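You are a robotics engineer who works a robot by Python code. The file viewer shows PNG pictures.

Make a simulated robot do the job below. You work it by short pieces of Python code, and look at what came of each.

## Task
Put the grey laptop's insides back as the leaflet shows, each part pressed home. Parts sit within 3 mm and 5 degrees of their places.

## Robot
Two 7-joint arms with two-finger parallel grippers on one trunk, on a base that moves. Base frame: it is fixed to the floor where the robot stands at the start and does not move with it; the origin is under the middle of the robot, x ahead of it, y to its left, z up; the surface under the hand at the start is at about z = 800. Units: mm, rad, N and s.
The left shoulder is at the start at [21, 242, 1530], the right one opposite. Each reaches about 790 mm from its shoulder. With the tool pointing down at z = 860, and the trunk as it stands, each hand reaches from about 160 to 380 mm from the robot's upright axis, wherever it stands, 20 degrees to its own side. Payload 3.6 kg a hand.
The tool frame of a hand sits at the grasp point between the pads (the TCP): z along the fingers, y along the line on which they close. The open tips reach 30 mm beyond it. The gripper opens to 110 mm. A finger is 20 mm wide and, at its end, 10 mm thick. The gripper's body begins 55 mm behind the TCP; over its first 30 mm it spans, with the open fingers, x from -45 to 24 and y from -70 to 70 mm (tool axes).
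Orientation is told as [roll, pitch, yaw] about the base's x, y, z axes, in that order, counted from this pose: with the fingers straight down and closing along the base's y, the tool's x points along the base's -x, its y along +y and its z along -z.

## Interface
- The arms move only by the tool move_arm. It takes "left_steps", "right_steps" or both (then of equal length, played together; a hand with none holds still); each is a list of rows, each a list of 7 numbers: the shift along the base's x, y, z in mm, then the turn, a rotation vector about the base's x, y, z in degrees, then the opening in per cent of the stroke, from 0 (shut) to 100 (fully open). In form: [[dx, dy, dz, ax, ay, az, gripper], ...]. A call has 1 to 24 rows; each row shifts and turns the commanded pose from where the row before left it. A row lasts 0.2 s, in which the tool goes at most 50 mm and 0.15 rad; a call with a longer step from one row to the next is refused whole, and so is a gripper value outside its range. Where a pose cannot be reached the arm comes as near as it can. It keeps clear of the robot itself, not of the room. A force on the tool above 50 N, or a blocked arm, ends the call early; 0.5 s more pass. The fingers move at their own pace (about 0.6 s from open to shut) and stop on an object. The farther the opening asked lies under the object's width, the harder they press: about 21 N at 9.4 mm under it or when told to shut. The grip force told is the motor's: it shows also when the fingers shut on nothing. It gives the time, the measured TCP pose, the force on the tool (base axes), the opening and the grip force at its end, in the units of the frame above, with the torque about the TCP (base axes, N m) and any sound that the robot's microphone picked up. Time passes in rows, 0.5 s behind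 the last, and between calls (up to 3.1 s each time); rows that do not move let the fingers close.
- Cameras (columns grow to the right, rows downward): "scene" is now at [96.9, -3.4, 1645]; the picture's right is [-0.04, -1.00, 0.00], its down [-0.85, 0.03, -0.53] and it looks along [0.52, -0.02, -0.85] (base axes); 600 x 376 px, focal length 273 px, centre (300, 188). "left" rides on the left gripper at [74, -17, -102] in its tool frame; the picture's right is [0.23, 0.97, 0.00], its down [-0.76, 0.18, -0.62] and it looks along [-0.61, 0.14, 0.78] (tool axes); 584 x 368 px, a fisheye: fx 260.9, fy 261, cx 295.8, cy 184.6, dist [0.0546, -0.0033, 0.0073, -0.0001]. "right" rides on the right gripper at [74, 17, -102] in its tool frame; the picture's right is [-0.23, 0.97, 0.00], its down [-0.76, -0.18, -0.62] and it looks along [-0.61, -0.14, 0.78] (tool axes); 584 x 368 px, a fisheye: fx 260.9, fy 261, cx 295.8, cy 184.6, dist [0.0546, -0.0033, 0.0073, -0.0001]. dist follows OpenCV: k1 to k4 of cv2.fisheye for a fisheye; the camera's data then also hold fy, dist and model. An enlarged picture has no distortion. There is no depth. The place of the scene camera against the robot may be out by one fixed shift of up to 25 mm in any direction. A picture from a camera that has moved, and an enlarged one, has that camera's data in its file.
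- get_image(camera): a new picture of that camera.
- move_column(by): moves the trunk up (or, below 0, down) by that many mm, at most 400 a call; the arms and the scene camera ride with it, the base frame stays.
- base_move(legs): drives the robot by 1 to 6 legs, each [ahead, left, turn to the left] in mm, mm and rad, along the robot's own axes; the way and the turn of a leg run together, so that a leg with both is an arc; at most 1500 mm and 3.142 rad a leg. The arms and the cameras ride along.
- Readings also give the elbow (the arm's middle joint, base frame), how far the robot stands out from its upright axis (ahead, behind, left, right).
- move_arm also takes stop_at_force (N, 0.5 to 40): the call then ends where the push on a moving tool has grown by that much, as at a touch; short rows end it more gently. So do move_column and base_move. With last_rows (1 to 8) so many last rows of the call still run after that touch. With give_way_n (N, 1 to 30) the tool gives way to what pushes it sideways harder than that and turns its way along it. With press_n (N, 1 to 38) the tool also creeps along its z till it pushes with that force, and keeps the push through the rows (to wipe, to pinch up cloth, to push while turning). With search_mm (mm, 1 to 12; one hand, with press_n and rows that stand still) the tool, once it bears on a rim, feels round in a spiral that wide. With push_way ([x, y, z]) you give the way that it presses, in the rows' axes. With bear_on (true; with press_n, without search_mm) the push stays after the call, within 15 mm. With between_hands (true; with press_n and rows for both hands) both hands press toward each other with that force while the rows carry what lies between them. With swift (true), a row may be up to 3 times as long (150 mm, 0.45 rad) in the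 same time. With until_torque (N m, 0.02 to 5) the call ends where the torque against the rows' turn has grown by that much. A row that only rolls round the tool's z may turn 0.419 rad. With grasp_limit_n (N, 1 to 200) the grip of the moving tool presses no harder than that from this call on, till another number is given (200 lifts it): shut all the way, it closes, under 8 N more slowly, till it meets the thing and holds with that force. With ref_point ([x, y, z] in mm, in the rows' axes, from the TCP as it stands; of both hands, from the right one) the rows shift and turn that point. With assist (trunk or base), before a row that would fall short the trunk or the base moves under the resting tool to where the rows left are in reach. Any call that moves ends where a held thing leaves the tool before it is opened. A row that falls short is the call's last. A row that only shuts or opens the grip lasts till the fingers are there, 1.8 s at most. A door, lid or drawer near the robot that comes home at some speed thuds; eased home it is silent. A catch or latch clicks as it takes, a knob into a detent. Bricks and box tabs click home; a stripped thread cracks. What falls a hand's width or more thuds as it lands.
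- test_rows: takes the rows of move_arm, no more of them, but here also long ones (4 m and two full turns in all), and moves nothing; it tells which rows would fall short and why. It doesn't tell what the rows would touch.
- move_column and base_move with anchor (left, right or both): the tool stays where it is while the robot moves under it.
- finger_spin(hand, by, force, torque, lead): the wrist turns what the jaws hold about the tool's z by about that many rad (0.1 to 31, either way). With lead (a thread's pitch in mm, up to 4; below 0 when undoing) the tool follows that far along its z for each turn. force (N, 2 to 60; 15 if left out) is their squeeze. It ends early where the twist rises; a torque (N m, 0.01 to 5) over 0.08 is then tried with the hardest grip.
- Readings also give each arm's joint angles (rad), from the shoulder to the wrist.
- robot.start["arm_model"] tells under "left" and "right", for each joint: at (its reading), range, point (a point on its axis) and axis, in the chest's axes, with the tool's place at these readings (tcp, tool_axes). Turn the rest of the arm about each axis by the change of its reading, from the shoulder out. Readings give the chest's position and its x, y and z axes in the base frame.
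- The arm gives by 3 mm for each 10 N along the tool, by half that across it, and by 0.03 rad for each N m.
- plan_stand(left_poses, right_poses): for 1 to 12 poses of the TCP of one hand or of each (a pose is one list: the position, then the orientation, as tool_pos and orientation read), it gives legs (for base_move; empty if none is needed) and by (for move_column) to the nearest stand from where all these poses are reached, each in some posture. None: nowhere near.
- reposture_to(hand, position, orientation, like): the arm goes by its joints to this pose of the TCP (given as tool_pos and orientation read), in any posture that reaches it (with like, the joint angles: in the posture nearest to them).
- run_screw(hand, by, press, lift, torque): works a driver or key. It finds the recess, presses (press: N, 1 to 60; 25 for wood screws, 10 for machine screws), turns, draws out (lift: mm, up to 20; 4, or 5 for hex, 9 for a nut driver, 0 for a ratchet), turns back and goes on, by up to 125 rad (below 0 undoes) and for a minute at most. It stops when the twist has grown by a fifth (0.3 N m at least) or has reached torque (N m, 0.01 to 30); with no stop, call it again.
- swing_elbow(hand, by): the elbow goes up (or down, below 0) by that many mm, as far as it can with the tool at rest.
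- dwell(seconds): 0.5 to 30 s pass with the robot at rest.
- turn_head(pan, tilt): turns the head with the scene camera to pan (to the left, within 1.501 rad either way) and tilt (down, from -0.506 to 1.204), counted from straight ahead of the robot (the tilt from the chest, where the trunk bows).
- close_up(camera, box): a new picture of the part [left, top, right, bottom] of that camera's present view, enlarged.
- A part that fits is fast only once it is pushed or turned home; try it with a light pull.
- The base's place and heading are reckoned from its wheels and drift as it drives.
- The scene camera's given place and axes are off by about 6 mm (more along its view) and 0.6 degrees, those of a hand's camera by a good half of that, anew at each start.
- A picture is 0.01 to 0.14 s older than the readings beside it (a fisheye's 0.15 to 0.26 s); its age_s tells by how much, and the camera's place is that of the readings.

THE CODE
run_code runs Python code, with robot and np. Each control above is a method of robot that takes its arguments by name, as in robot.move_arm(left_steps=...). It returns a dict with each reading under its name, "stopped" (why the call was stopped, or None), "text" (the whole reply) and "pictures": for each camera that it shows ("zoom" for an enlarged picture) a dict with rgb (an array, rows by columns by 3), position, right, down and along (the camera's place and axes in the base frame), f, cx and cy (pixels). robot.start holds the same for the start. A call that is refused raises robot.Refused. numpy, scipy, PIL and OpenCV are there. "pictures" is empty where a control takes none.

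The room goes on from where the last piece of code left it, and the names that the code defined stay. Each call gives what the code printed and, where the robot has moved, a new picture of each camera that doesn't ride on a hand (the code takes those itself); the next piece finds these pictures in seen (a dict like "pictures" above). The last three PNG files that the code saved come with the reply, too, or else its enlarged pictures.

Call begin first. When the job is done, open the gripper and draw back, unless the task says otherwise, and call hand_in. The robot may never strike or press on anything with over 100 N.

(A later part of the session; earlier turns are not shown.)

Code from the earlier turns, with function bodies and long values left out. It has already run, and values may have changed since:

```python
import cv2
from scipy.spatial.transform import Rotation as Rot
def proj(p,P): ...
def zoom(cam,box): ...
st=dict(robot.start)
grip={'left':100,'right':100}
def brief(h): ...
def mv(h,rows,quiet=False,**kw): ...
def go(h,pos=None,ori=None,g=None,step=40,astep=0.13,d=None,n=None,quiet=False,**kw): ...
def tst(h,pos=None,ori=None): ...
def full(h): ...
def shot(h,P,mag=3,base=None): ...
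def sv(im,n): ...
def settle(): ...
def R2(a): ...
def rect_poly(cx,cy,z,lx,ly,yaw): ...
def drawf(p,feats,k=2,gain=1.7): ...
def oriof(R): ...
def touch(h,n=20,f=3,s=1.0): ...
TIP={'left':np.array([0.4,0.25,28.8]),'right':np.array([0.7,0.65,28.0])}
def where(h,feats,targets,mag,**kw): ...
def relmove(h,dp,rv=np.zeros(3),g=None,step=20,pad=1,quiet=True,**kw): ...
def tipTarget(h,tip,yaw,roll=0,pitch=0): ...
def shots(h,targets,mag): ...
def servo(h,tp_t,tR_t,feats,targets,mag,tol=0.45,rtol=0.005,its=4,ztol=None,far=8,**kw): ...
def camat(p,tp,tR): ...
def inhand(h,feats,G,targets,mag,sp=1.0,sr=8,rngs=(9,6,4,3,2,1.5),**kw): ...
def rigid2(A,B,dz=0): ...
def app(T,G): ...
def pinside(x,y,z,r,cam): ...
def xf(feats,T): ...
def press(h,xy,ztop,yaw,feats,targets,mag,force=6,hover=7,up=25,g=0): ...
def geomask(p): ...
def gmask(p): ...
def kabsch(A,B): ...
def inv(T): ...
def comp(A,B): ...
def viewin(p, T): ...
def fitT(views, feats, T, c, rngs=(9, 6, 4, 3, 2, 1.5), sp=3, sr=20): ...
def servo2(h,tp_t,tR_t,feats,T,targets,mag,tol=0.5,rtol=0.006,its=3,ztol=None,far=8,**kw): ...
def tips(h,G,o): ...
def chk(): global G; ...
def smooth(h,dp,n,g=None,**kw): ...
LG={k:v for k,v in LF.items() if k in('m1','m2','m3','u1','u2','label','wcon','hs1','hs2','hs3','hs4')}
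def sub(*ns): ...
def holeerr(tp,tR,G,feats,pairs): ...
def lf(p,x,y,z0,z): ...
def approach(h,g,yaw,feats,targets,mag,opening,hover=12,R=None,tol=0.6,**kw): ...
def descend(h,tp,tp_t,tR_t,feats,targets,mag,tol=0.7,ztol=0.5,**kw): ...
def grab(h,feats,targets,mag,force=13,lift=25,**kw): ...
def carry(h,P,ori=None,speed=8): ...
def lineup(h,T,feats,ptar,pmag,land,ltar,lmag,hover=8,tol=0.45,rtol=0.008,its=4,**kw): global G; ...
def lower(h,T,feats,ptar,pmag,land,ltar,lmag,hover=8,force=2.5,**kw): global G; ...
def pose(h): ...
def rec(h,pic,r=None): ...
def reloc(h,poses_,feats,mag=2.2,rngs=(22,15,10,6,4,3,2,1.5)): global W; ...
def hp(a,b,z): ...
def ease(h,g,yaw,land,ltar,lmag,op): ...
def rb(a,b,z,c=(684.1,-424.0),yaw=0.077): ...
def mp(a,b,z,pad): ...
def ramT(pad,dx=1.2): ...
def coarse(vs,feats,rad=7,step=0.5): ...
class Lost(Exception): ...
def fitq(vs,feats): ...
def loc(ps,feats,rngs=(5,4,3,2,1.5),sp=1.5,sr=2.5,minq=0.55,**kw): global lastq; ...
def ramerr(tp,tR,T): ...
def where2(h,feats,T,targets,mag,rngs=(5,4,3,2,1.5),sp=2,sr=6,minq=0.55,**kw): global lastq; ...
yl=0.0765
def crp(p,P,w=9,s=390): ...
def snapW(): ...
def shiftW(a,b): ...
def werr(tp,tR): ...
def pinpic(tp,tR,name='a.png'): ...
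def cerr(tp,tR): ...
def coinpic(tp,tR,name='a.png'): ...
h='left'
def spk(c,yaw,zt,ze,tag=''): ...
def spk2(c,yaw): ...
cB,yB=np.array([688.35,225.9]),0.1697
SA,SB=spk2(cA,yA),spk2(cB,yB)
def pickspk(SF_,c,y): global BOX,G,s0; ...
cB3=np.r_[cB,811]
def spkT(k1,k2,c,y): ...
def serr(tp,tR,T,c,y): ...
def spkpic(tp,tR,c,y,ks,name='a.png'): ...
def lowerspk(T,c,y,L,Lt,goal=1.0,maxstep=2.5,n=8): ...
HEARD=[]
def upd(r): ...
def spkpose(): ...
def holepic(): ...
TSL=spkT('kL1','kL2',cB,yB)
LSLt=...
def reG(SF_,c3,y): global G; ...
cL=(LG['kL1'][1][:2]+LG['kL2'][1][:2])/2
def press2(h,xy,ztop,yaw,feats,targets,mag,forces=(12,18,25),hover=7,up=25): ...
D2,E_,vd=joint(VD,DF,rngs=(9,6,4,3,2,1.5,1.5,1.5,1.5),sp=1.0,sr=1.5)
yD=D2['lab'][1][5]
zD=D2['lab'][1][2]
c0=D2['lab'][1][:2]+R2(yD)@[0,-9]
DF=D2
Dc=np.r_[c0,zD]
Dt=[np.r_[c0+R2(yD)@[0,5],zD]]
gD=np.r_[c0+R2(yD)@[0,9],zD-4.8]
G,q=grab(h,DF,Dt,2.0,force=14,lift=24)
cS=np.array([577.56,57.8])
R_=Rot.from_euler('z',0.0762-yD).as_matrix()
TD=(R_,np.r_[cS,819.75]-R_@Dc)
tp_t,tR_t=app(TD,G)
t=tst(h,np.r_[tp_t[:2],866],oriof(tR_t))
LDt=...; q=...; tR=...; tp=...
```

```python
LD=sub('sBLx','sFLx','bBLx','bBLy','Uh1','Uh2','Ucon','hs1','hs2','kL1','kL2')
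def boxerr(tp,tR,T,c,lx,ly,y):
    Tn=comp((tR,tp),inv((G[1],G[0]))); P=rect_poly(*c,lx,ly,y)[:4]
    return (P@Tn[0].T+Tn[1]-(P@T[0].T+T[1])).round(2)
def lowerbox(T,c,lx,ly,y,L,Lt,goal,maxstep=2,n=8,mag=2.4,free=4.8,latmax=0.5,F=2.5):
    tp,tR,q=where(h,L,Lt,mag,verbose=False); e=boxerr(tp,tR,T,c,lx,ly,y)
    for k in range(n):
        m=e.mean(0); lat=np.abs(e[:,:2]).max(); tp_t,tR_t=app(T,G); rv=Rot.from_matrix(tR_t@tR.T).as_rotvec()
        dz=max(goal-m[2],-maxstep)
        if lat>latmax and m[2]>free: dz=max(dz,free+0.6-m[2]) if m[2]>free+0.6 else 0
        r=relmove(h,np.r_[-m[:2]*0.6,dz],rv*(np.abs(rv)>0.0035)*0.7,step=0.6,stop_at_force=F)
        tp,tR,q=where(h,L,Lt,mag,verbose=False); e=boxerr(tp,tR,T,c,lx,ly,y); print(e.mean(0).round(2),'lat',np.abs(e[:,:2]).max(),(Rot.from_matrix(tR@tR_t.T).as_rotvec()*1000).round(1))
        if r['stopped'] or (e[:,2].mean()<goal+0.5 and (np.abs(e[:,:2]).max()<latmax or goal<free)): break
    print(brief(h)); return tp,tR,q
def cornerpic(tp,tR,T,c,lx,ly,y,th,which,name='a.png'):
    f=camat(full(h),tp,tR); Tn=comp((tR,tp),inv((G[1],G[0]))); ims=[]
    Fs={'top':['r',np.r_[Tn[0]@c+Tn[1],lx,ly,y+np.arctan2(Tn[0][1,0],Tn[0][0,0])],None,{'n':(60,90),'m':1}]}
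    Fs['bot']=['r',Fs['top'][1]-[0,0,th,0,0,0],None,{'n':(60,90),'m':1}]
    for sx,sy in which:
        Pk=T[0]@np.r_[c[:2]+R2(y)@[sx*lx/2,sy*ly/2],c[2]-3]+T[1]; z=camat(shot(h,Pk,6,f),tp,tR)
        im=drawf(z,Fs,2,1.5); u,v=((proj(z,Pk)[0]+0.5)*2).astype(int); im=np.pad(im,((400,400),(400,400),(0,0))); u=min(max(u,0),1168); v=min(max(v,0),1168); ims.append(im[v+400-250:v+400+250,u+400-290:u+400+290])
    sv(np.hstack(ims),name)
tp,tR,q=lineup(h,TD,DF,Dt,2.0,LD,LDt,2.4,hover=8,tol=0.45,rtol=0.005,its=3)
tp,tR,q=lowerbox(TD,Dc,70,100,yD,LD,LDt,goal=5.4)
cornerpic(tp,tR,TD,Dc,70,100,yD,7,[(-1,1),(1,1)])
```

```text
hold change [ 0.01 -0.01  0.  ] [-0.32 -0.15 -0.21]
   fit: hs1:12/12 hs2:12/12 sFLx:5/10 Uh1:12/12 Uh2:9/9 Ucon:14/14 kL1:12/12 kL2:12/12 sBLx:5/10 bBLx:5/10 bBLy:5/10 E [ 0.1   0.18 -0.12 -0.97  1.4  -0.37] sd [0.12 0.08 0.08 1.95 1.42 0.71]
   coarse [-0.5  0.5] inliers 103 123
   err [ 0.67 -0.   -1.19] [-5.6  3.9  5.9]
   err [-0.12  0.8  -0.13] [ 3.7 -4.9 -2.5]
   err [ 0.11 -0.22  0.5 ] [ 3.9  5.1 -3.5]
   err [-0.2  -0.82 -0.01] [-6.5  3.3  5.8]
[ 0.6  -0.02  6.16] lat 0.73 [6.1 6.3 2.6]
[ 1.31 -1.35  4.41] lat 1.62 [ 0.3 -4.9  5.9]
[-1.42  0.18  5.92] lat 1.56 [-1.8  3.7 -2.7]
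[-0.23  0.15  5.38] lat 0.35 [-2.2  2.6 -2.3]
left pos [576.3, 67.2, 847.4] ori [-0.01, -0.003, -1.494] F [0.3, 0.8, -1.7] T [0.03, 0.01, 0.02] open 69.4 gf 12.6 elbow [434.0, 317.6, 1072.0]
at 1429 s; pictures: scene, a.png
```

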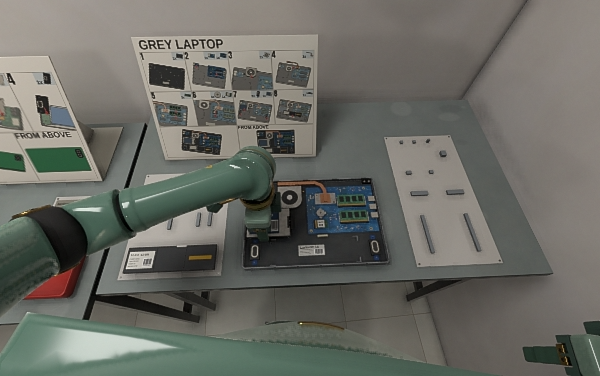

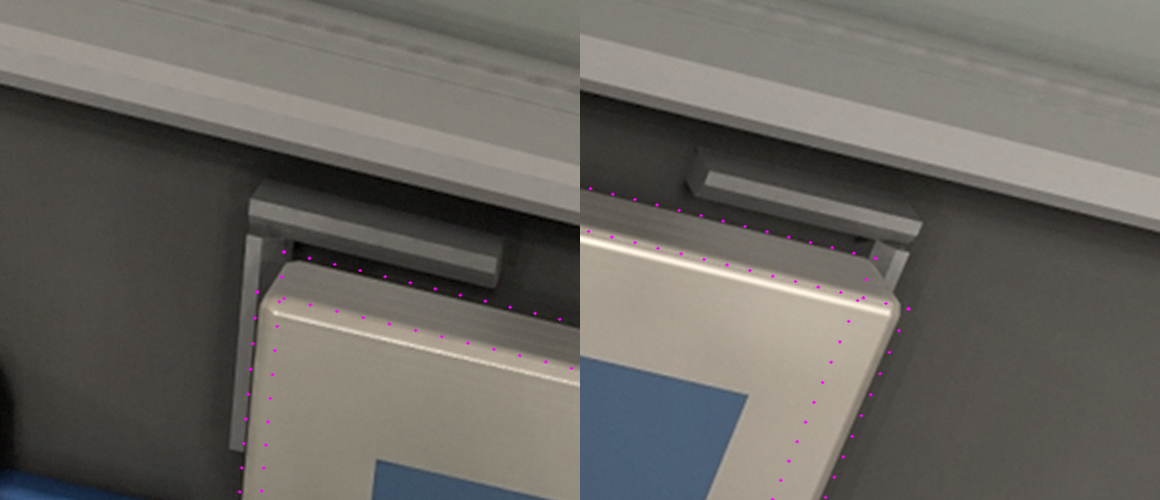

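```python
def lowerbox2(T,c,lx,ly,y,L,Lt,goal=0.4,maxstep=2,n=7,mag=2.4,F=3):
    tp,tR,q=where(h,L,Lt,mag,verbose=False); e=boxerr(tp,tR,T,c,lx,ly,y)
    for k in range(n):
        m=e.mean(0); dz=max(goal-0.3-m[2],-maxstep)
        r=relmove(h,np.r_[-m[:2]*0.4,dz],step=0.5,stop_at_force=F)
        tp,tR,q=where(h,L,Lt,mag,verbose=False); e=boxerr(tp,tR,T,c,lx,ly,y); print(e.mean(0).round(2),'lat',np.abs(e[:,:2]).max(),'z',e[:,2])
        if r['stopped'] or e[:,2].mean()<goal+0.3: break
    print(brief(h)); return tp,tR,q
tp,tR,q=lowerbox2(TD,Dc,70,100,yD,LD,LDt)
G2,_=inhand(h,DF,G,Dt,2.0,verbose=False); print(G2[0]-G[0],(oriof(G2[1])-oriof(G[1]))*1000)
cornerpic(tp,tR,TD,Dc,70,100,yD,7,[(-1,1),(1,1)])
```

```text
[0.41 0.1  3.85] lat 0.52 z [3.59 3.92 4.11 3.78]
  >> stopped in row 5 (left hand): the force on the tool changed by as much as was asked; the commanded pose now lies on the row's line, as far along as the tool got
[0.24 0.   3.38] lat 0.34 z [3.12 3.41 3.63 3.34]
left pos [576.2, 67.8, 845.3] ori [-0.01, -0.003, -1.494] F [0.1, 0.1, -0.9] T [0.01, 0.03, -0.02] open 69.4 gf 12.8 elbow [433.8, 316.5, 1068.9]
[-0.01  0.07 -0.01] [-0.27 -2.34 -0.31]
at 1434 s; pictures: scene, a.png
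```

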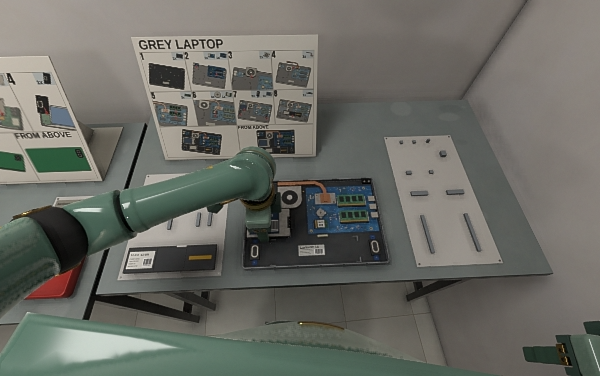

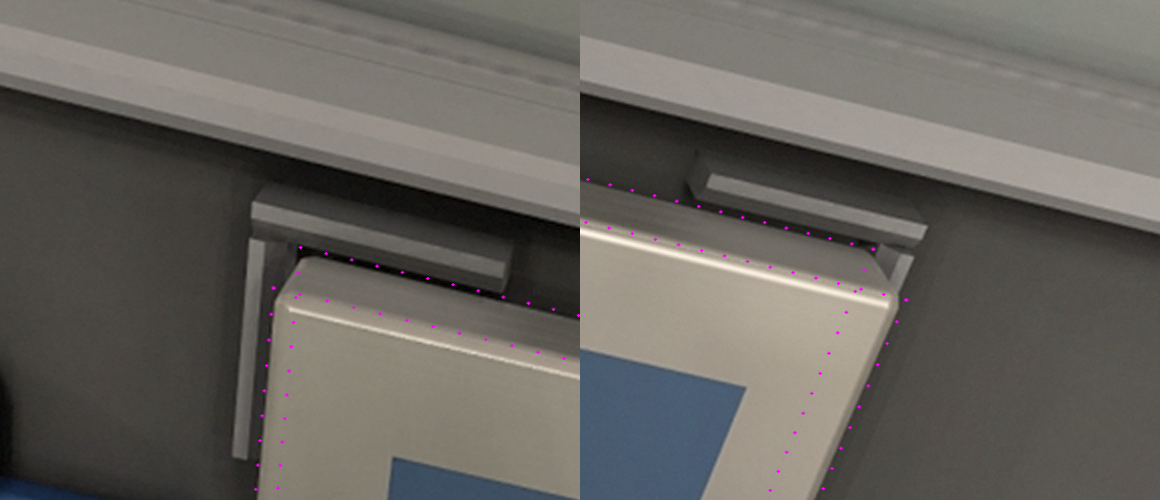

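```python
r=relmove(h,[-0.25,0,0],pad=1)
for k in range(4):
    r=relmove(h,[0,0,-0.9],step=0.3,pad=4,stop_at_force=4,quiet=False)
    tp,tR,q=where(h,LD,LDt,2.4,verbose=False); e=boxerr(tp,tR,TD,Dc,70,100,yD); print(e.mean(0).round(2),'lat',np.abs(e[:,:2]).max(),'z',e[:,2])
    if r['stopped'] or e[:,2].mean()<0.7: break
G2,_=inhand(h,DF,G,Dt,2.0,verbose=False); print(G2[0]-G[0],(oriof(G2[1])-oriof(G[1]))*1000)
cornerpic(tp,tR,TD,Dc,70,100,yD,7,[(-1,1),(1,1)])
```

```text
left pos [577.3, 67.2, 845.7] ori [-0.008, -0.001, -1.494] F [-0.2, -1.3, 2.3] T [0.08, 0.0, 0.02] open 69.4 gf 12.9 elbow [433.3, 316.7, 1072.6]
[0.3  0.56 2.84] lat 0.65 z [2.65 2.84 3.03 2.84]
left pos [575.6, 67.3, 842.6] ori [-0.008, -0.005, -1.495] F [0.2, -1.7, -0.6] T [-0.07, 0.0, 0.04] open 69.4 gf 12.2 elbow [433.3, 316.7, 1072.6]
[-0.48  0.16  1.41] lat 0.52 z [1.17 1.53 1.65 1.29]
   [[ heard: snap ]]
  >> heard: snap | stopped in row 7 (left hand): the force on the tool changed by as much as was asked; the commanded pose now lies on the row's line, as far along as the tool got
left pos [575.7, 67.2, 842.8] ori [-0.008, -0.006, -1.495] F [1.0, -0.2, -3.3] T [-0.04, -0.03, 0.02] open 69.4 gf 12.3 elbow [434.8, 320.2, 1072.2]
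[-0.07 -0.04  0.06] lat 0.2 z [-0.3   0.34  0.42 -0.22]
[-0.04  0.21 -0.05] [-0.02 -4.76 -1.06]
at 1443 s; pictures: scene, a.png
```

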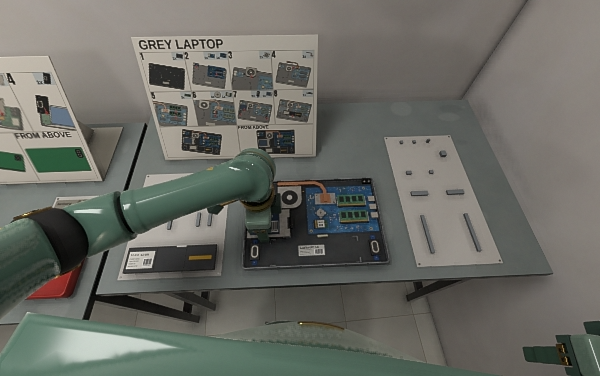

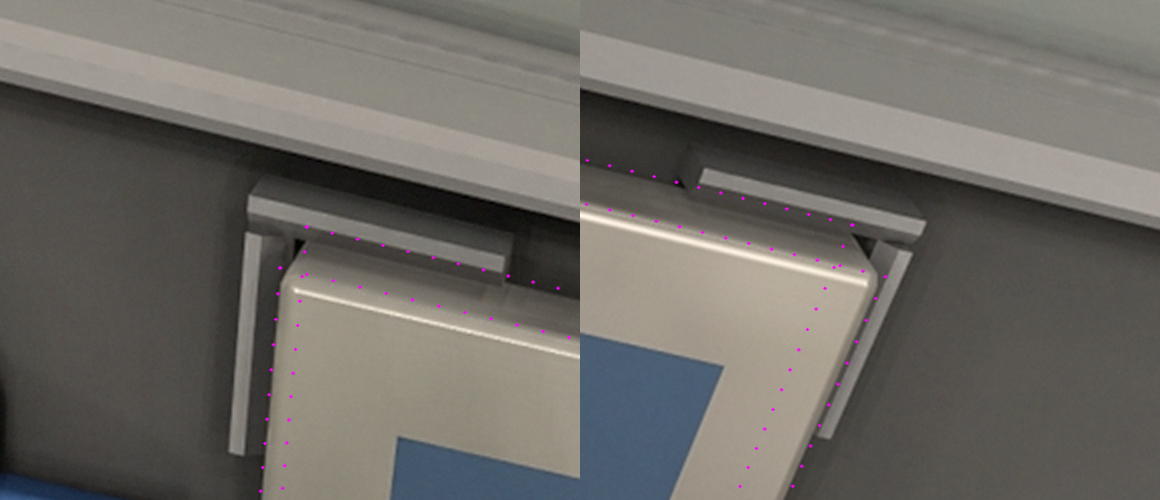

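```python
mv(h,[[0,0,0,0,0,0,73.5/1.1]]*6)
r=relmove(h,[0,0,18],step=2); print(brief(h))
mv(h,[[0,0,0,0,0,0,0]]*7,grasp_limit_n=16,quiet=True)
q=press2(h,cS,819.3,-1.495,LD,LDt,2.4,forces=(7,))
print(HEARD)
sv(np.hstack([drawf(v,LD,1) for v in q]),'a.png')
```

```text
left pos [575.3, 67.0, 843.3] ori [-0.004, -0.008, -1.496] F [-0.9, 0.0, 0.0] T [0.0, -0.01, 0.03] open 73.4 gf 0.0 elbow [434.8, 320.2, 1072.2]
left pos [577.3, 67.4, 860.7] ori [-0.004, -0.008, -1.496] F [0.6, 1.4, 0.0] T [0.0, 0.0, 0.0] open 73.4 gf 0.1 elbow [442.7, 323.0, 1078.9]
   fit: hs1:12/12 hs2:12/12 sFLx:5/5 Uh1:12/12 Uh2:12/12 Ucon:14/14 kL1:12/12 kL2:11/12 sBLx:5/5 bBLx:5/10 bBLy:5/10 E [-0.48  0.29  0.05 -0.65  1.37 -2.09] sd [0.13 0.09 0.09 2.01 1.49 0.69]
   coarse [0.  1.5] inliers 104 126
   err [ 0.1   0.76 -0.4 ] [7.3 1.7 3.1]
  >> stopped in row 13 (left hand): the force on the tool changed by as much as was asked; the commanded pose now lies on the row's line, as far along as the tool got
left pos [577.2, 57.9, 847.9] ori [0.0, -0.005, -1.497] F [0.1, 0.9, 2.0] T [0.03, 0.0, -0.01] open 0.3 gf 16.5 elbow [438.0, 311.8, 1074.9]
left pos [577.2, 57.8, 847.9] ori [0.0, -0.003, -1.497] F [-1.0, 0.8, 9.3] T [0.11, 0.05, 0.0] open 0.3 gf 16.9 elbow [436.6, 308.4, 1075.0]
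7 tip [577.97  58.   819.93]
[(None, 'heard: snap')]
at 1460 s; pictures: scene, a.png
```

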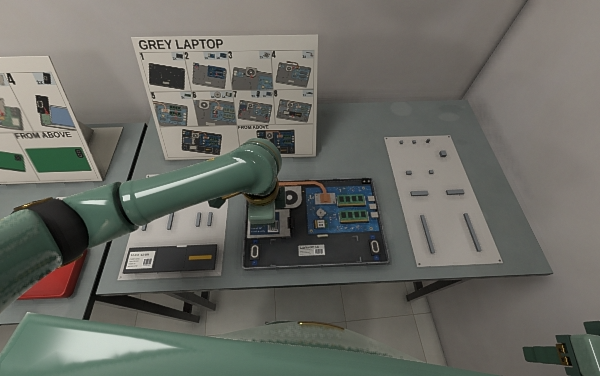

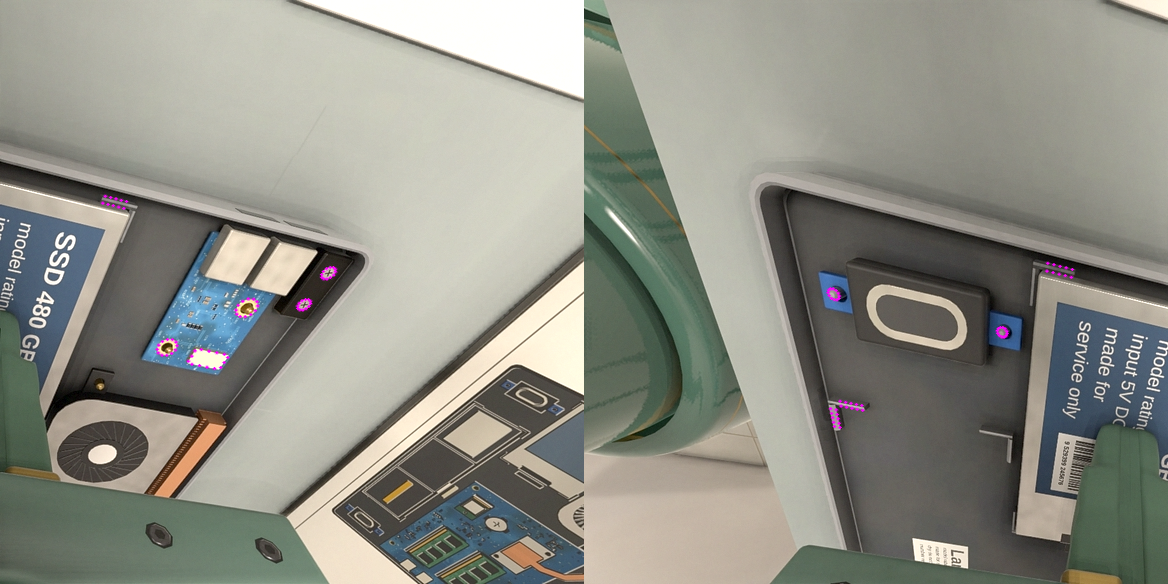

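```python
go(h,[600,58,930],g=100,quiet=True)
print(tst(h,[690,50,925],[0,-0.5,0])); go(h,[690,50,925],[0,-0.5,0]); settle()
f=full(h); sv(cv2.resize(f['rgb'],None,fx=2,fy=2),'a.png')
```

```text
every row is in reach
left pos [690.1, 52.4, 926.1] ori [-0.006, -0.497, 0.007] F [-0.5, 1.0, -0.5] T [-0.01, -0.04, -0.05] open 109.9 gf 0.0 elbow [428.8, 287.2, 1058.4]
at 1465 s; pictures: scene, a.png
```

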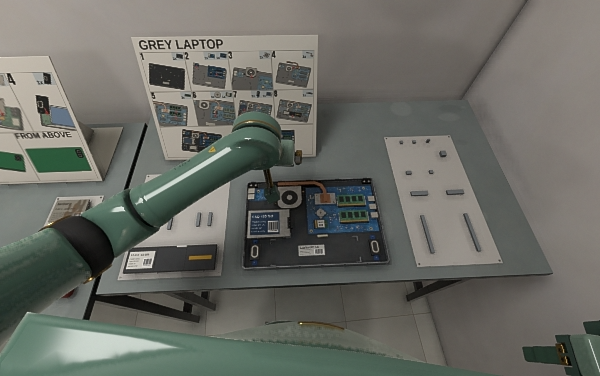

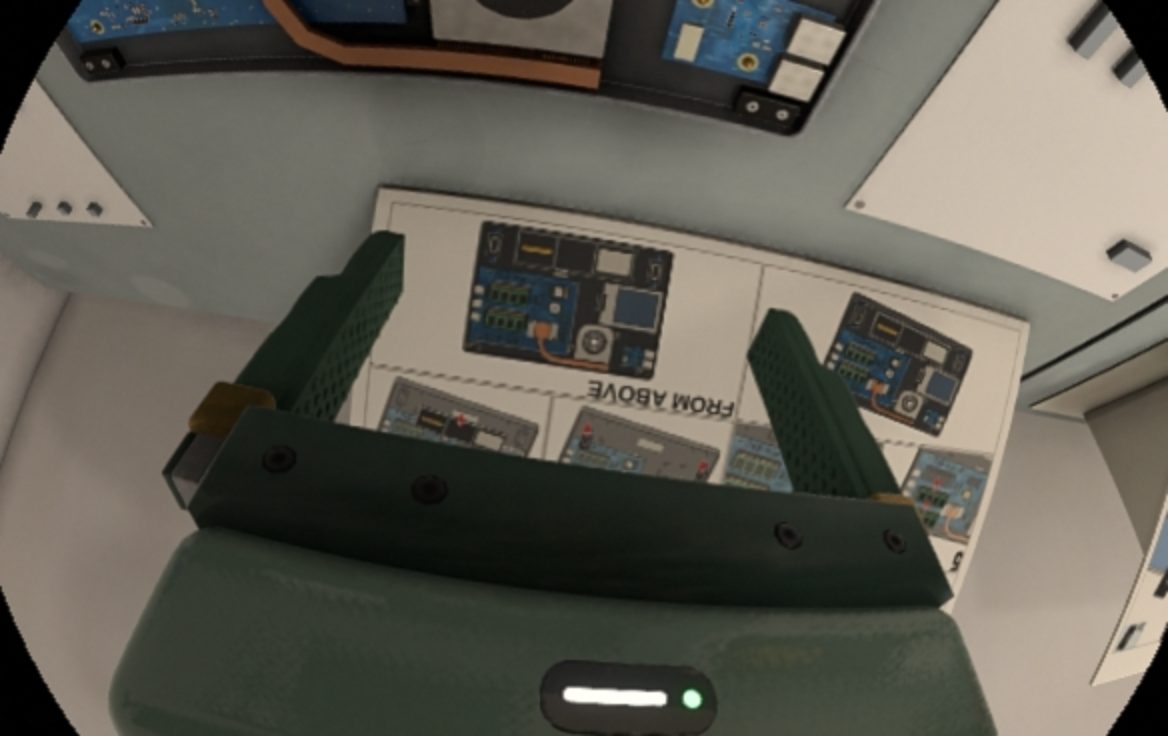

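```python
def up(z,k=2): return cv2.resize(np.clip((z['rgb'][::-1,::-1]/255.)**0.75*300,0,255).astype(np.uint8),None,fx=k,fy=k,interpolation=cv2.INTER_CUBIC)
z=zoom(h,[228,108,340,192]); sv(up(z,2.3),'a.png')
go(h,[700,70,975],[0,-0.75,0],quiet=True); settle(); f=full(h); sv(cv2.resize(f['rgb'],None,fx=1.5,fy=1.5),'b.png')
```

```text
at 1466 s; pictures: scene, a.png, b.png
```

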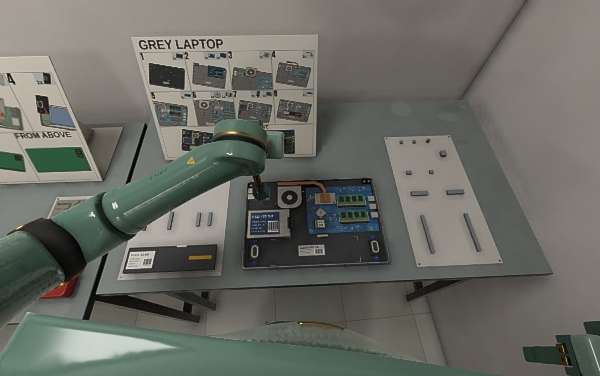

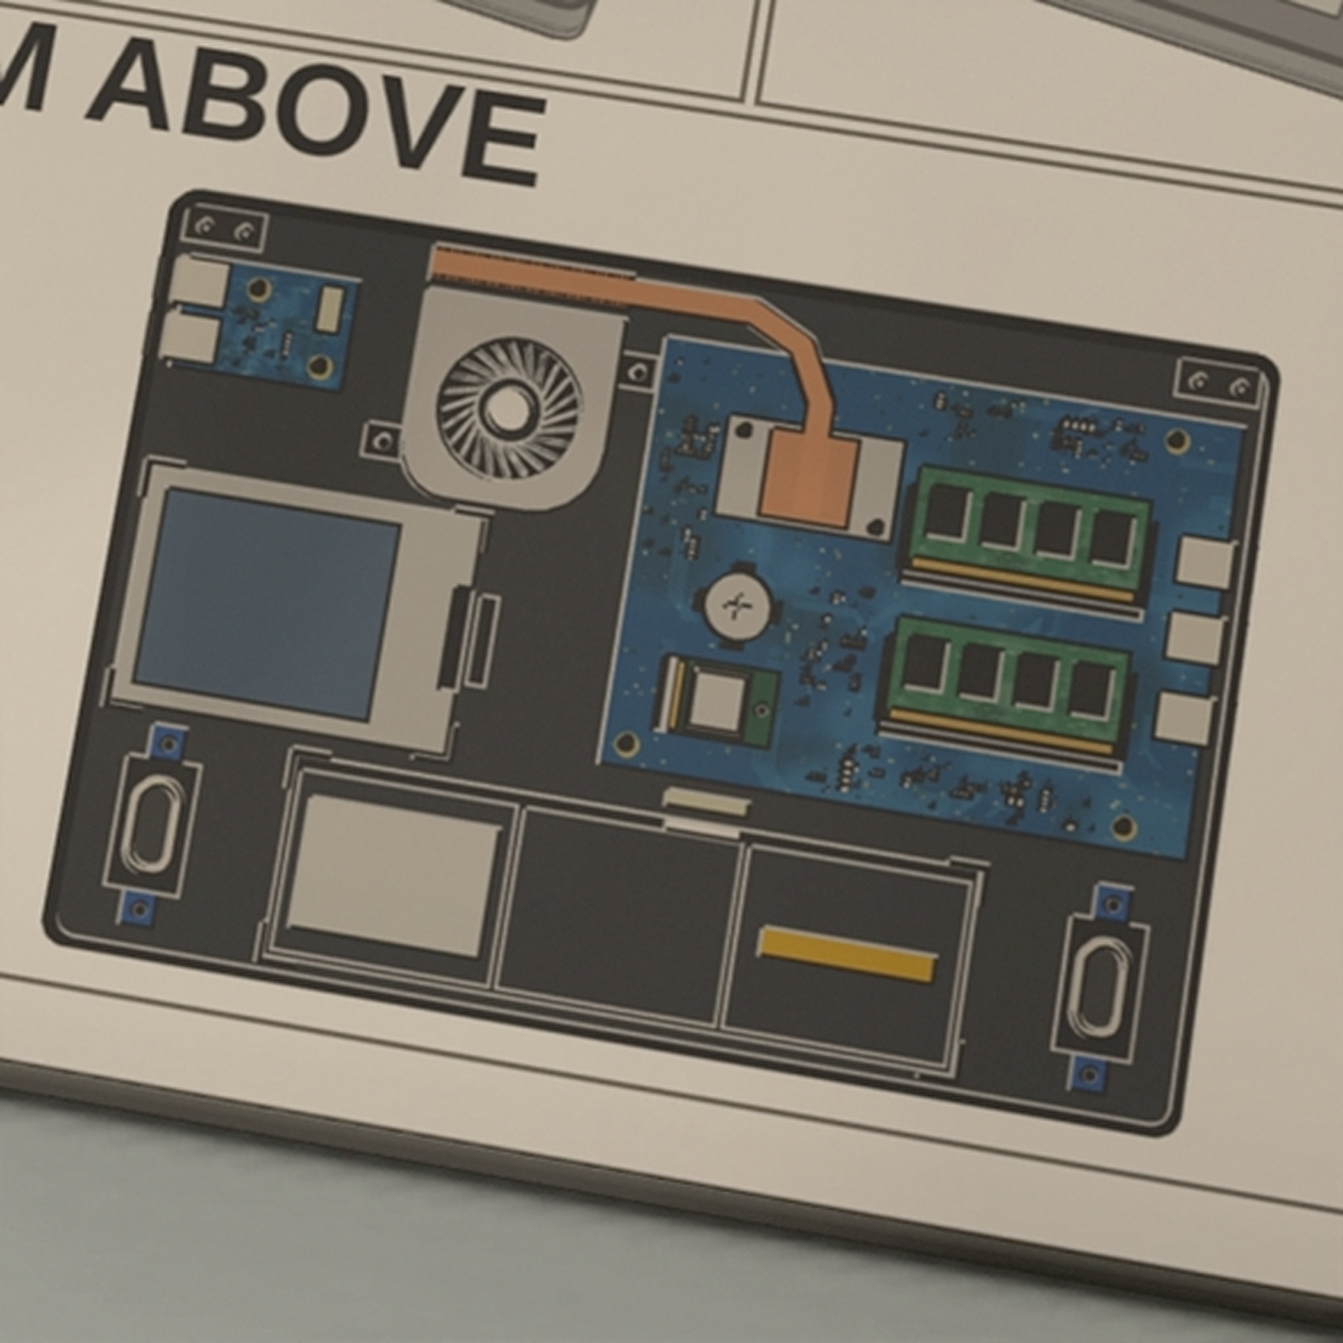

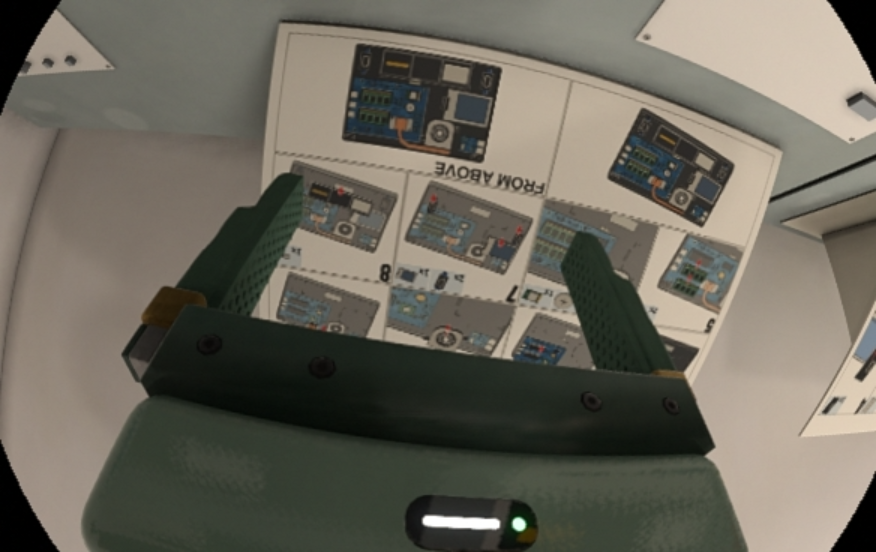

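```python
z=zoom(h,[262,115,362,200]); sv(up(z,2.2),'a.png')
z=zoom(h,[398,66,498,156]); sv(up(z,2.0),'b.png')
```

```text
at 1466 s; pictures: a.png, b.png
```

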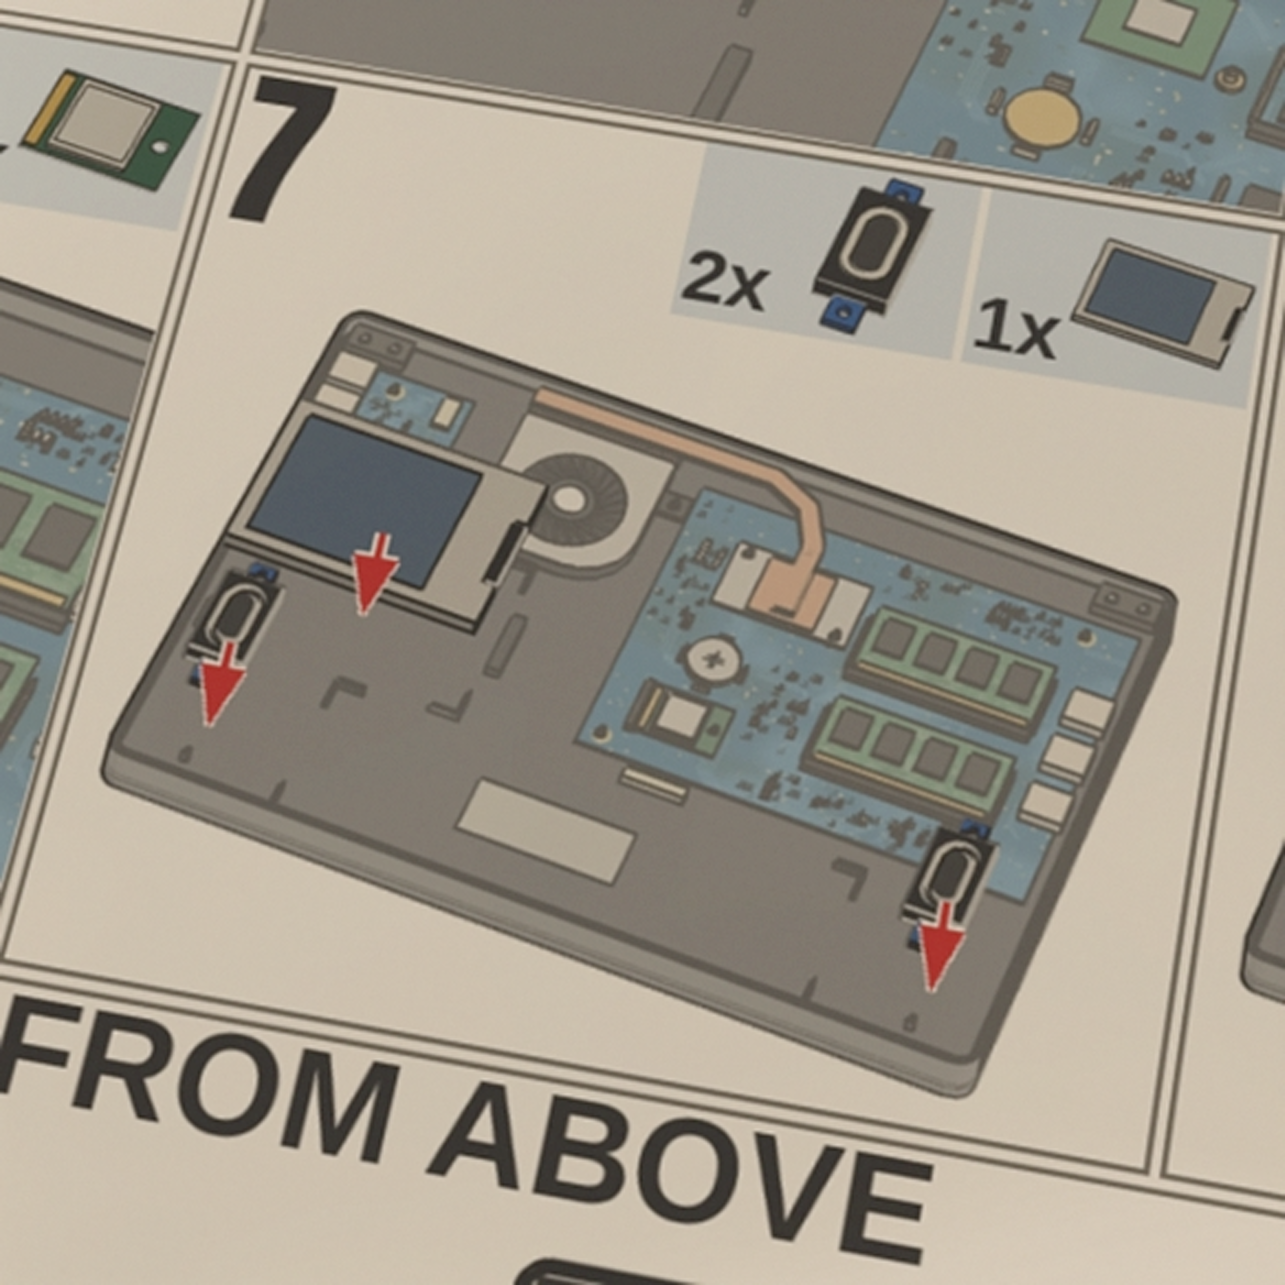

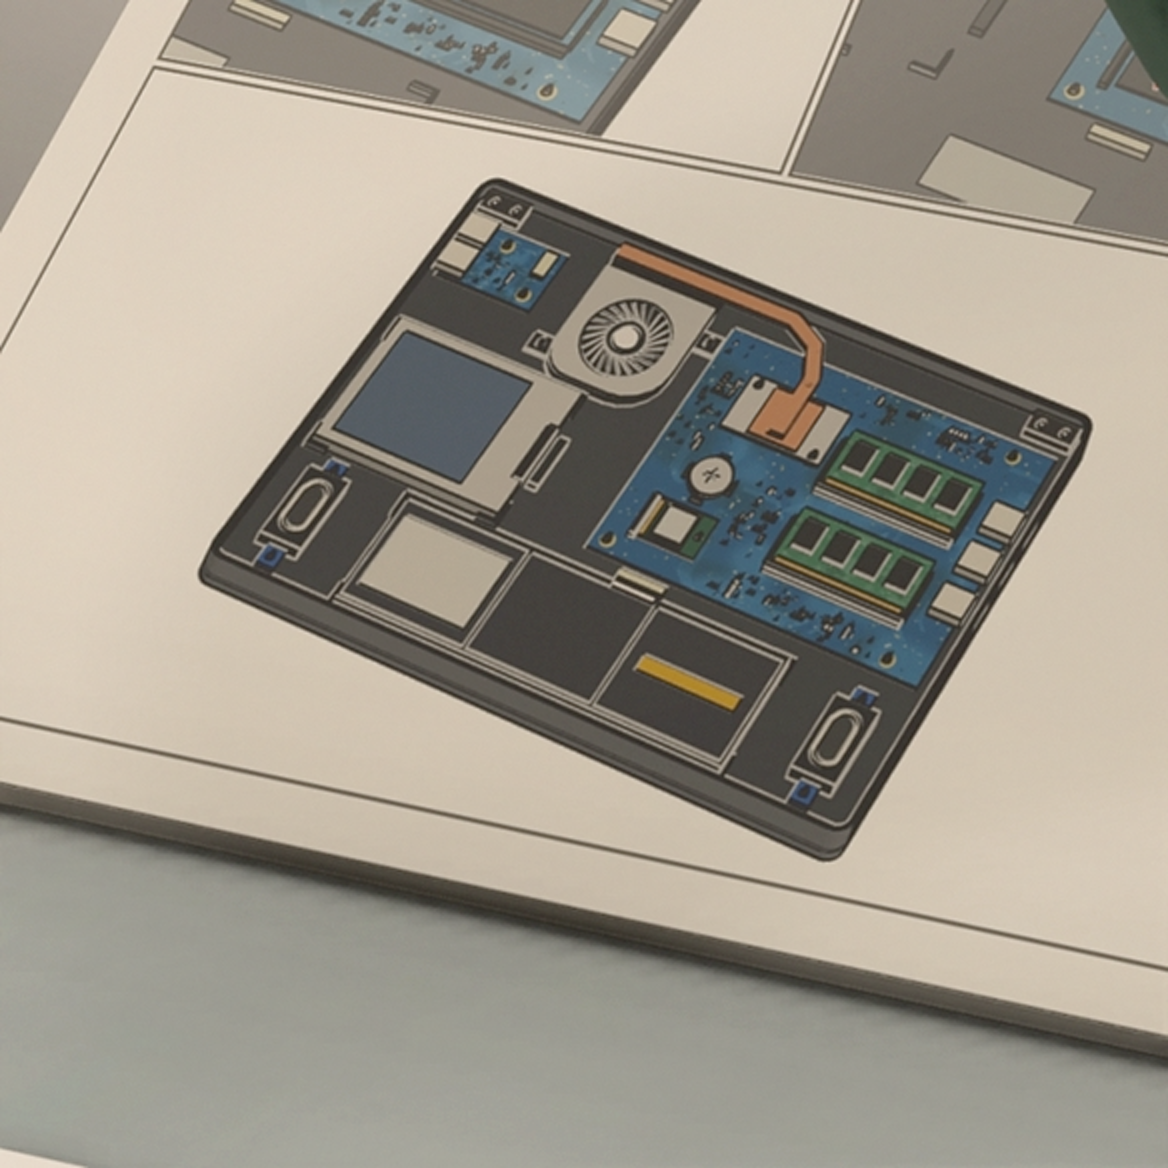

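```python
go(h,[600,70,930],[0,0,0.076],g=0,quiet=True); go(h,[507,83,875],[0,0,0.076],quiet=True)
for k_ in ('lab','con'): LG['D'+k_]=xf({k_:DF[k_]},TD)[k_]
LSL=sub('bFLx','bFLy','bBLx','bBLy','label','wcon','h1','sBRy')
q=press2(h,cL,821.0,yl,LSL,LSLt,2.6,forces=(8,),up=12)
print(HEARD)
sv(np.hstack([drawf(v,LSL,1) for v in q]),'a.png')
```

```text
fit: sBRy:11/20 bFLx:20/20 bFLy:10/20 bBLx:14/20 bBLy:10/20 label:32/32 wcon:18/18 h1:12/12 E [ 0.43  0.15  0.11 -0.16  0.2  -3.51] sd [0.12 0.06 0.26 1.37 1.8  0.78]
   coarse [-1.   1.5] inliers 137 162
   err [1.26 0.11 1.45] [ 2.7  1.2 -1.4]
   err [-0.12  0.22 -0.95] [-0.7  0.5 -0. ]
  >> stopped in row 15 (left hand): the force on the tool changed by as much as was asked; the commanded pose now lies on the row's line, as far along as the tool got
left pos [507.0, 82.2, 847.9] ori [-0.001, -0.001, 0.08] F [-0.3, -1.1, 0.8] T [0.01, -0.01, 0.01] open 0.0 gf 1.5 elbow [333.9, 314.6, 1023.6]
left pos [506.8, 82.1, 847.9] ori [-0.001, -0.001, 0.08] F [0.7, 0.9, 8.2] T [0.02, 0.04, -0.05] open 0.0 gf 1.2 elbow [333.9, 314.6, 1023.6]
8 tip [507.15  82.82 820.76]
[(None, 'heard: snap')]
at 1481 s; pictures: scene, a.png
```

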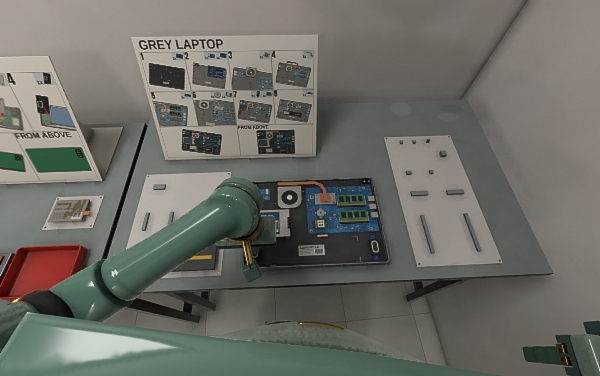

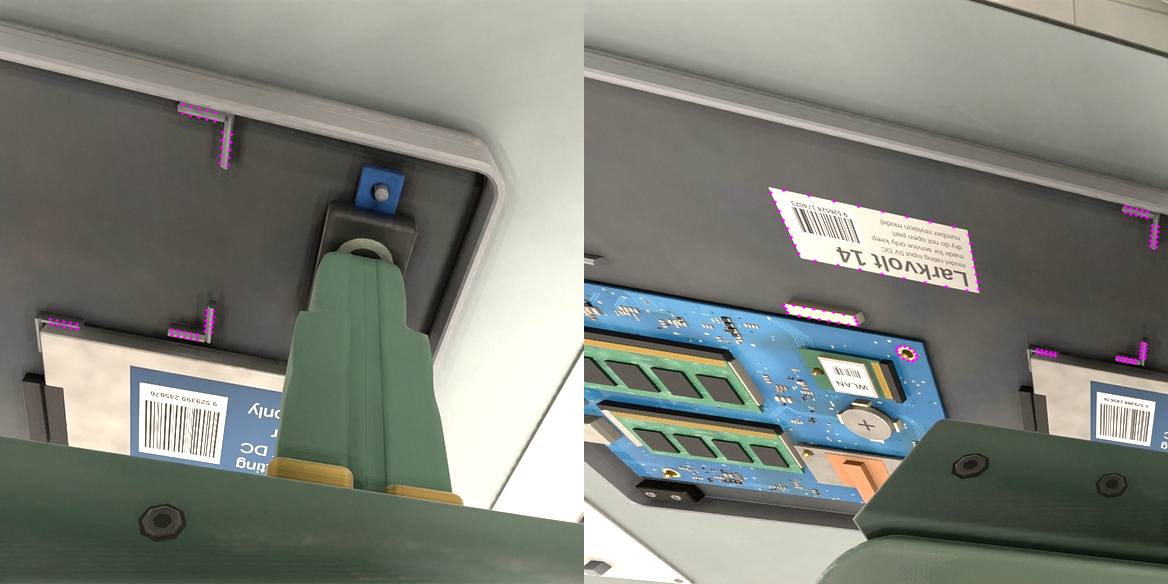

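```python
def pickseat(cs,T,SF_,c3,y,L,Lt):
    global G
    mv(h,[[0,0,0,0,0,0,25.3/1.1]]*5,quiet=True)
    tp_t,tR_t=tipTarget(h,np.r_[cs,816.8],yl)
    tp,tR,q=where(h,L,Lt,2.6,verbose=False); relmove(h,tp_t+[0,0,9]-tp,Rot.from_matrix(tR_t@tR.T).as_rotvec(),step=3,stop_at_force=2.5)
    tp,tR,q=servo(h,tp_t+[0,0,8.5],tR_t,L,Lt,2.6,tol=0.5,rtol=0.008,its=3,ztol=1.5)
    for k in range(10):
        d=tp_t-tp
        if d[2]>-0.6 and abs(d[1])<0.5: break
        dz=max(d[2],-2.2) if (abs(d[1])<0.8 or d[2]>-3) else 0
        r=relmove(h,[d[0]*0.4,d[1]*0.6,dz],step=0.6,stop_at_force=2.5)
        tp,tR,q=where(h,L,Lt,2.6,verbose=False); print((tp-tp_t).round(2))
        if r['stopped']: print('stopped'); relmove(h,[0,0,0.5]); tp,tR,q=where(h,L,Lt,2.6,verbose=False)
    if (tp-tp_t)[2]>1.2: print('not down'); return False
    r=mv(h,[[0,0,0,0,0,0,0]]*12,grasp_limit_n=7)
    tp,tR,q=where(h,L,Lt,2.6,verbose=False); G=app(inv(T),(tp,tR)); reG(SF_,c3,y); G0=G
    for k in range(3):
        r=relmove(h,[0,0,2.7],step=0.5,stop_at_force=4)
        if r['stopped']: print('pull stopped',brief(h)); return False
    smooth(h,[0,0,14],8,quiet=True); reG(SF_,c3,y); print('slip',G[0]-G0[0],brief(h)); return True
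ok=pickseat(cL,TSL,SB,cB3,yB,LSL,LSLt); print(ok)
sv(cv2.resize(full(h)['rgb'],None,fx=2,fy=2),'a.png')
```

```text
fit: sBRy:10/20 bFLy:4/16 bBLx:20/20 bBLy:10/20 label:32/32 wcon:18/18 h1:11/12 E [-0.28  0.33  0.57  0.66 -0.35 -2.88] sd [0.13 0.07 0.31 1.53 1.91 0.85]
   coarse [0.5 2. ] inliers 129 139
   err [ 1.01  0.16 -0.57] [-0.2 -0.7 -1.5]
   err [-0.45  0.35  0.33] [ 2.1 -0.1 -1.2]
   err [-0.44  0.31  0.3 ] [ 1.4  0.1 -1.3]
   err [ 0.32 -0.66 -0.42] [ 0.5 -0.3 -0.8]
[-0.1   0.36  6.27]
[ 0.21 -0.68  3.79]
[ 0.49 -0.15  1.98]
[ 0.33 -0.61 -1.08]
[-1.    0.44  0.56]
left pos [506.9, 83.4, 845.6] ori [-0.001, 0.002, 0.079] F [0.0, 0.1, 0.1] T [0.01, -0.02, -0.01] open 21.6 gf 6.6 elbow [330.7, 314.5, 1027.5]
   fit: ro:12/12 ri:12/12 re:6/6 rj:6/6 hF:9/12 hB:7/11 E [ 0.23 -0.02 -0.47 -0.53  8.97 -1.61] sd [0.16 0.12 0.41 2.91 5.75 2.34]
[ 0.41  0.02 26.23] [ -2.02   8.93 168.1 ]
   fit: ro:12/12 ri:12/12 re:6/6 rj:6/6 hF:8/8 hB:5/12 E [ 0.28  0.11 -0.4  -0.27 -1.12 -3.5 ] sd [0.18 0.12 0.45 2.92 5.87 2.74]
[ 0.46  0.11 25.83] [ -3.45  -1.06 166.2 ]
slip [ 0.05  0.1  -0.4 ] left pos [506.2, 84.3, 867.9] ori [-0.001, 0.002, 0.079] F [-0.7, -0.1, -0.8] T [-0.01, -0.03, 0.02] open 21.6 gf 6.1 elbow [337.4, 316.7, 1025.9]
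True
at 1508 s; pictures: scene, a.png
```

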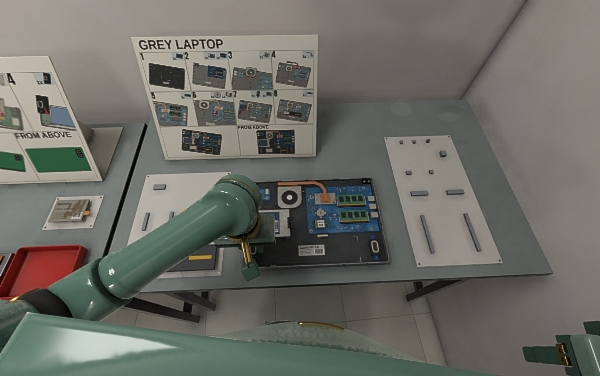

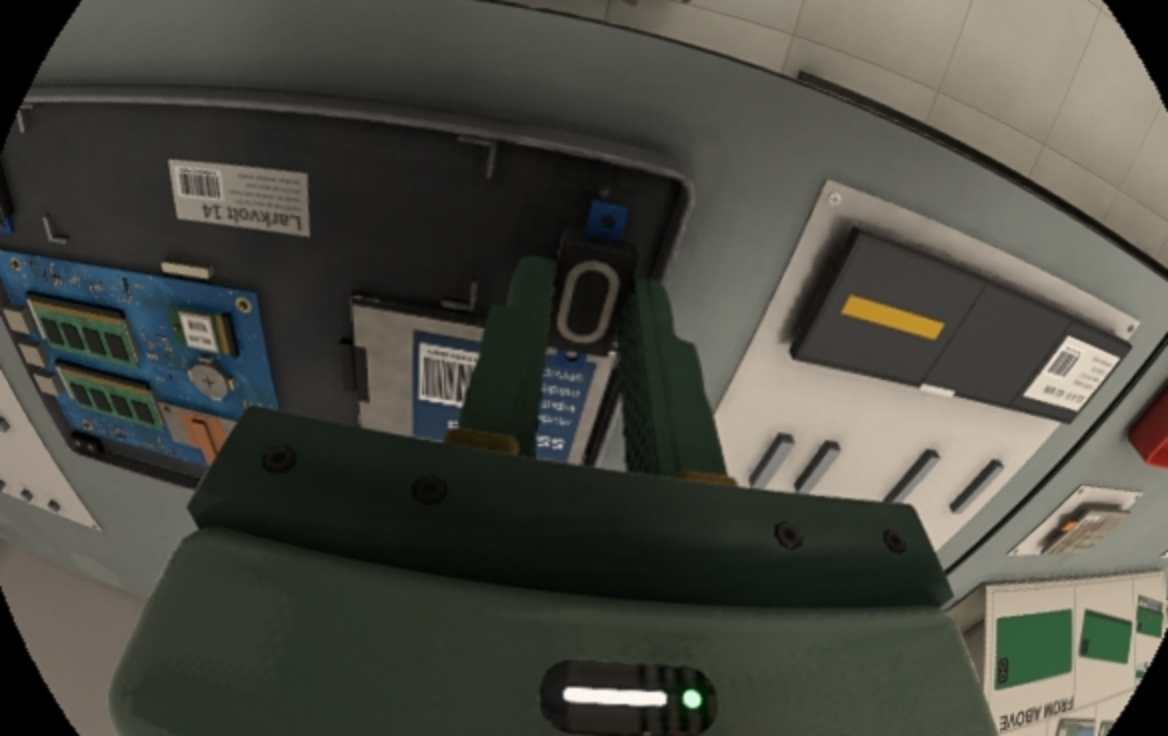

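```python
print([l for l in st['text'].split('\n') if 'allow' in l], st.get('left_joint angles'))
g_=grip[h]
for sg in (1,-1):
    print(sg,robot.test_rows(left_steps=[[0,0,8,0,0,0,g_]]+[[0,0,0,0,0,sg*30,g_]]*6+[[0,0,-32,0,0,0,g_]])['text'][:300])
    print(sg,'R',robot.test_rows(left_steps=[[0,0,8,0,0,0,g_]]+[[0,0,0,0,0,sg*30,g_]]*6+[[7,-92,0,0,0,0,g_]]*3+[[0,0,-32,0,0,0,g_]])['text'][:300])
```

```text
[] [0.206, 0.468, -0.787, 2.025, 1.223, -2.208, 1.845]
1 left hand would fall short: row 5, 6, 7, 8 (row 5: the arm would meet the robot's body; short by 0.0 mm and 0.436 rad; another posture of the arm reaches the last pose; with assist the robot looks for a place from which the rows are in reach)
1 R left hand would fall short: row 5, 6, 7, 8, 9, 10, 11 (row 5: the arm would meet the robot's body; short by 0.0 mm and 0.436 rad; another posture of the arm reaches the last pose; with assist the robot looks for a place from which the rows are in reach)
-1 every row is in reach
-1 R every row is in reach
at 1508 s; pictures: scene
```

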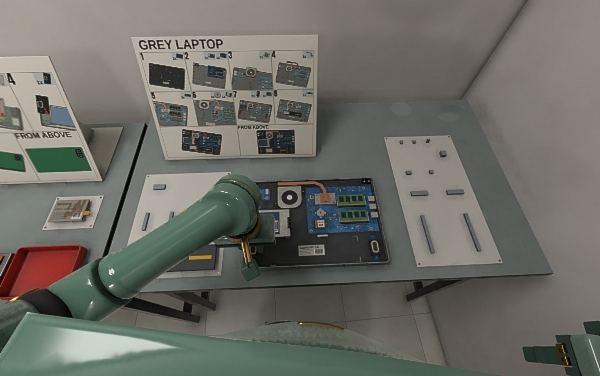

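```python
def halfturn(sg):
    w=np.sin(np.linspace(0,np.pi,26)[1:-1])**0.6; w/=w.sum()
    for k in range(2):
        r=mv(h,[[0,0,0,0,0,sg*90*a,grip[h]] for a in w],quiet=True)
        if r['stopped']: return False
    return True
smooth(h,[0,0,5],4,quiet=True); print(halfturn(-1),brief(h))
TSLf=spkT('kL2','kL1',cB,yB); tp_t,tR_t=app(TSLf,G); print(tp_t,oriof(tR_t))
LSLf=sub('bFLx','bFLy','bBLx','bBLy','label','wcon','h1','Dcon','Dlab'); LSLft=[[545,65,815],[530,-25,815]]
tp,tR,q=where(h,LSLf,LSLft,2.4); print(tp-tp_t,Rot.from_matrix(tR@tR_t.T).as_rotvec())
sv(np.hstack([drawf(v,LSLf,1) for v in q]),'a.png')
```

```text
True left pos [505.5, 83.7, 873.9] ori [-0.004, 0.002, -3.065] F [0.5, -0.5, -0.7] T [0.02, -0.02, 0.0] open 21.6 gf 6.4 elbow [408.6, 355.7, 1079.2]
[506.34  83.45 844.78] [-0.   -0.   -3.07]
   fit: label:64/64 bFLx:10/20 bFLy:20/20 h1:15/22 Dlab:75/75 Dcon:20/20 wcon:18/18 E [ 0.09  0.5  -0.3  -1.19 -0.17 -4.14] sd [0.1  0.07 0.15 0.96 1.52 0.41]
   coarse [1.  1.5] inliers 228 239
[ 0.51  1.11 28.62] [-0. -0.  0.]
at 1520 s; pictures: scene, a.png
```

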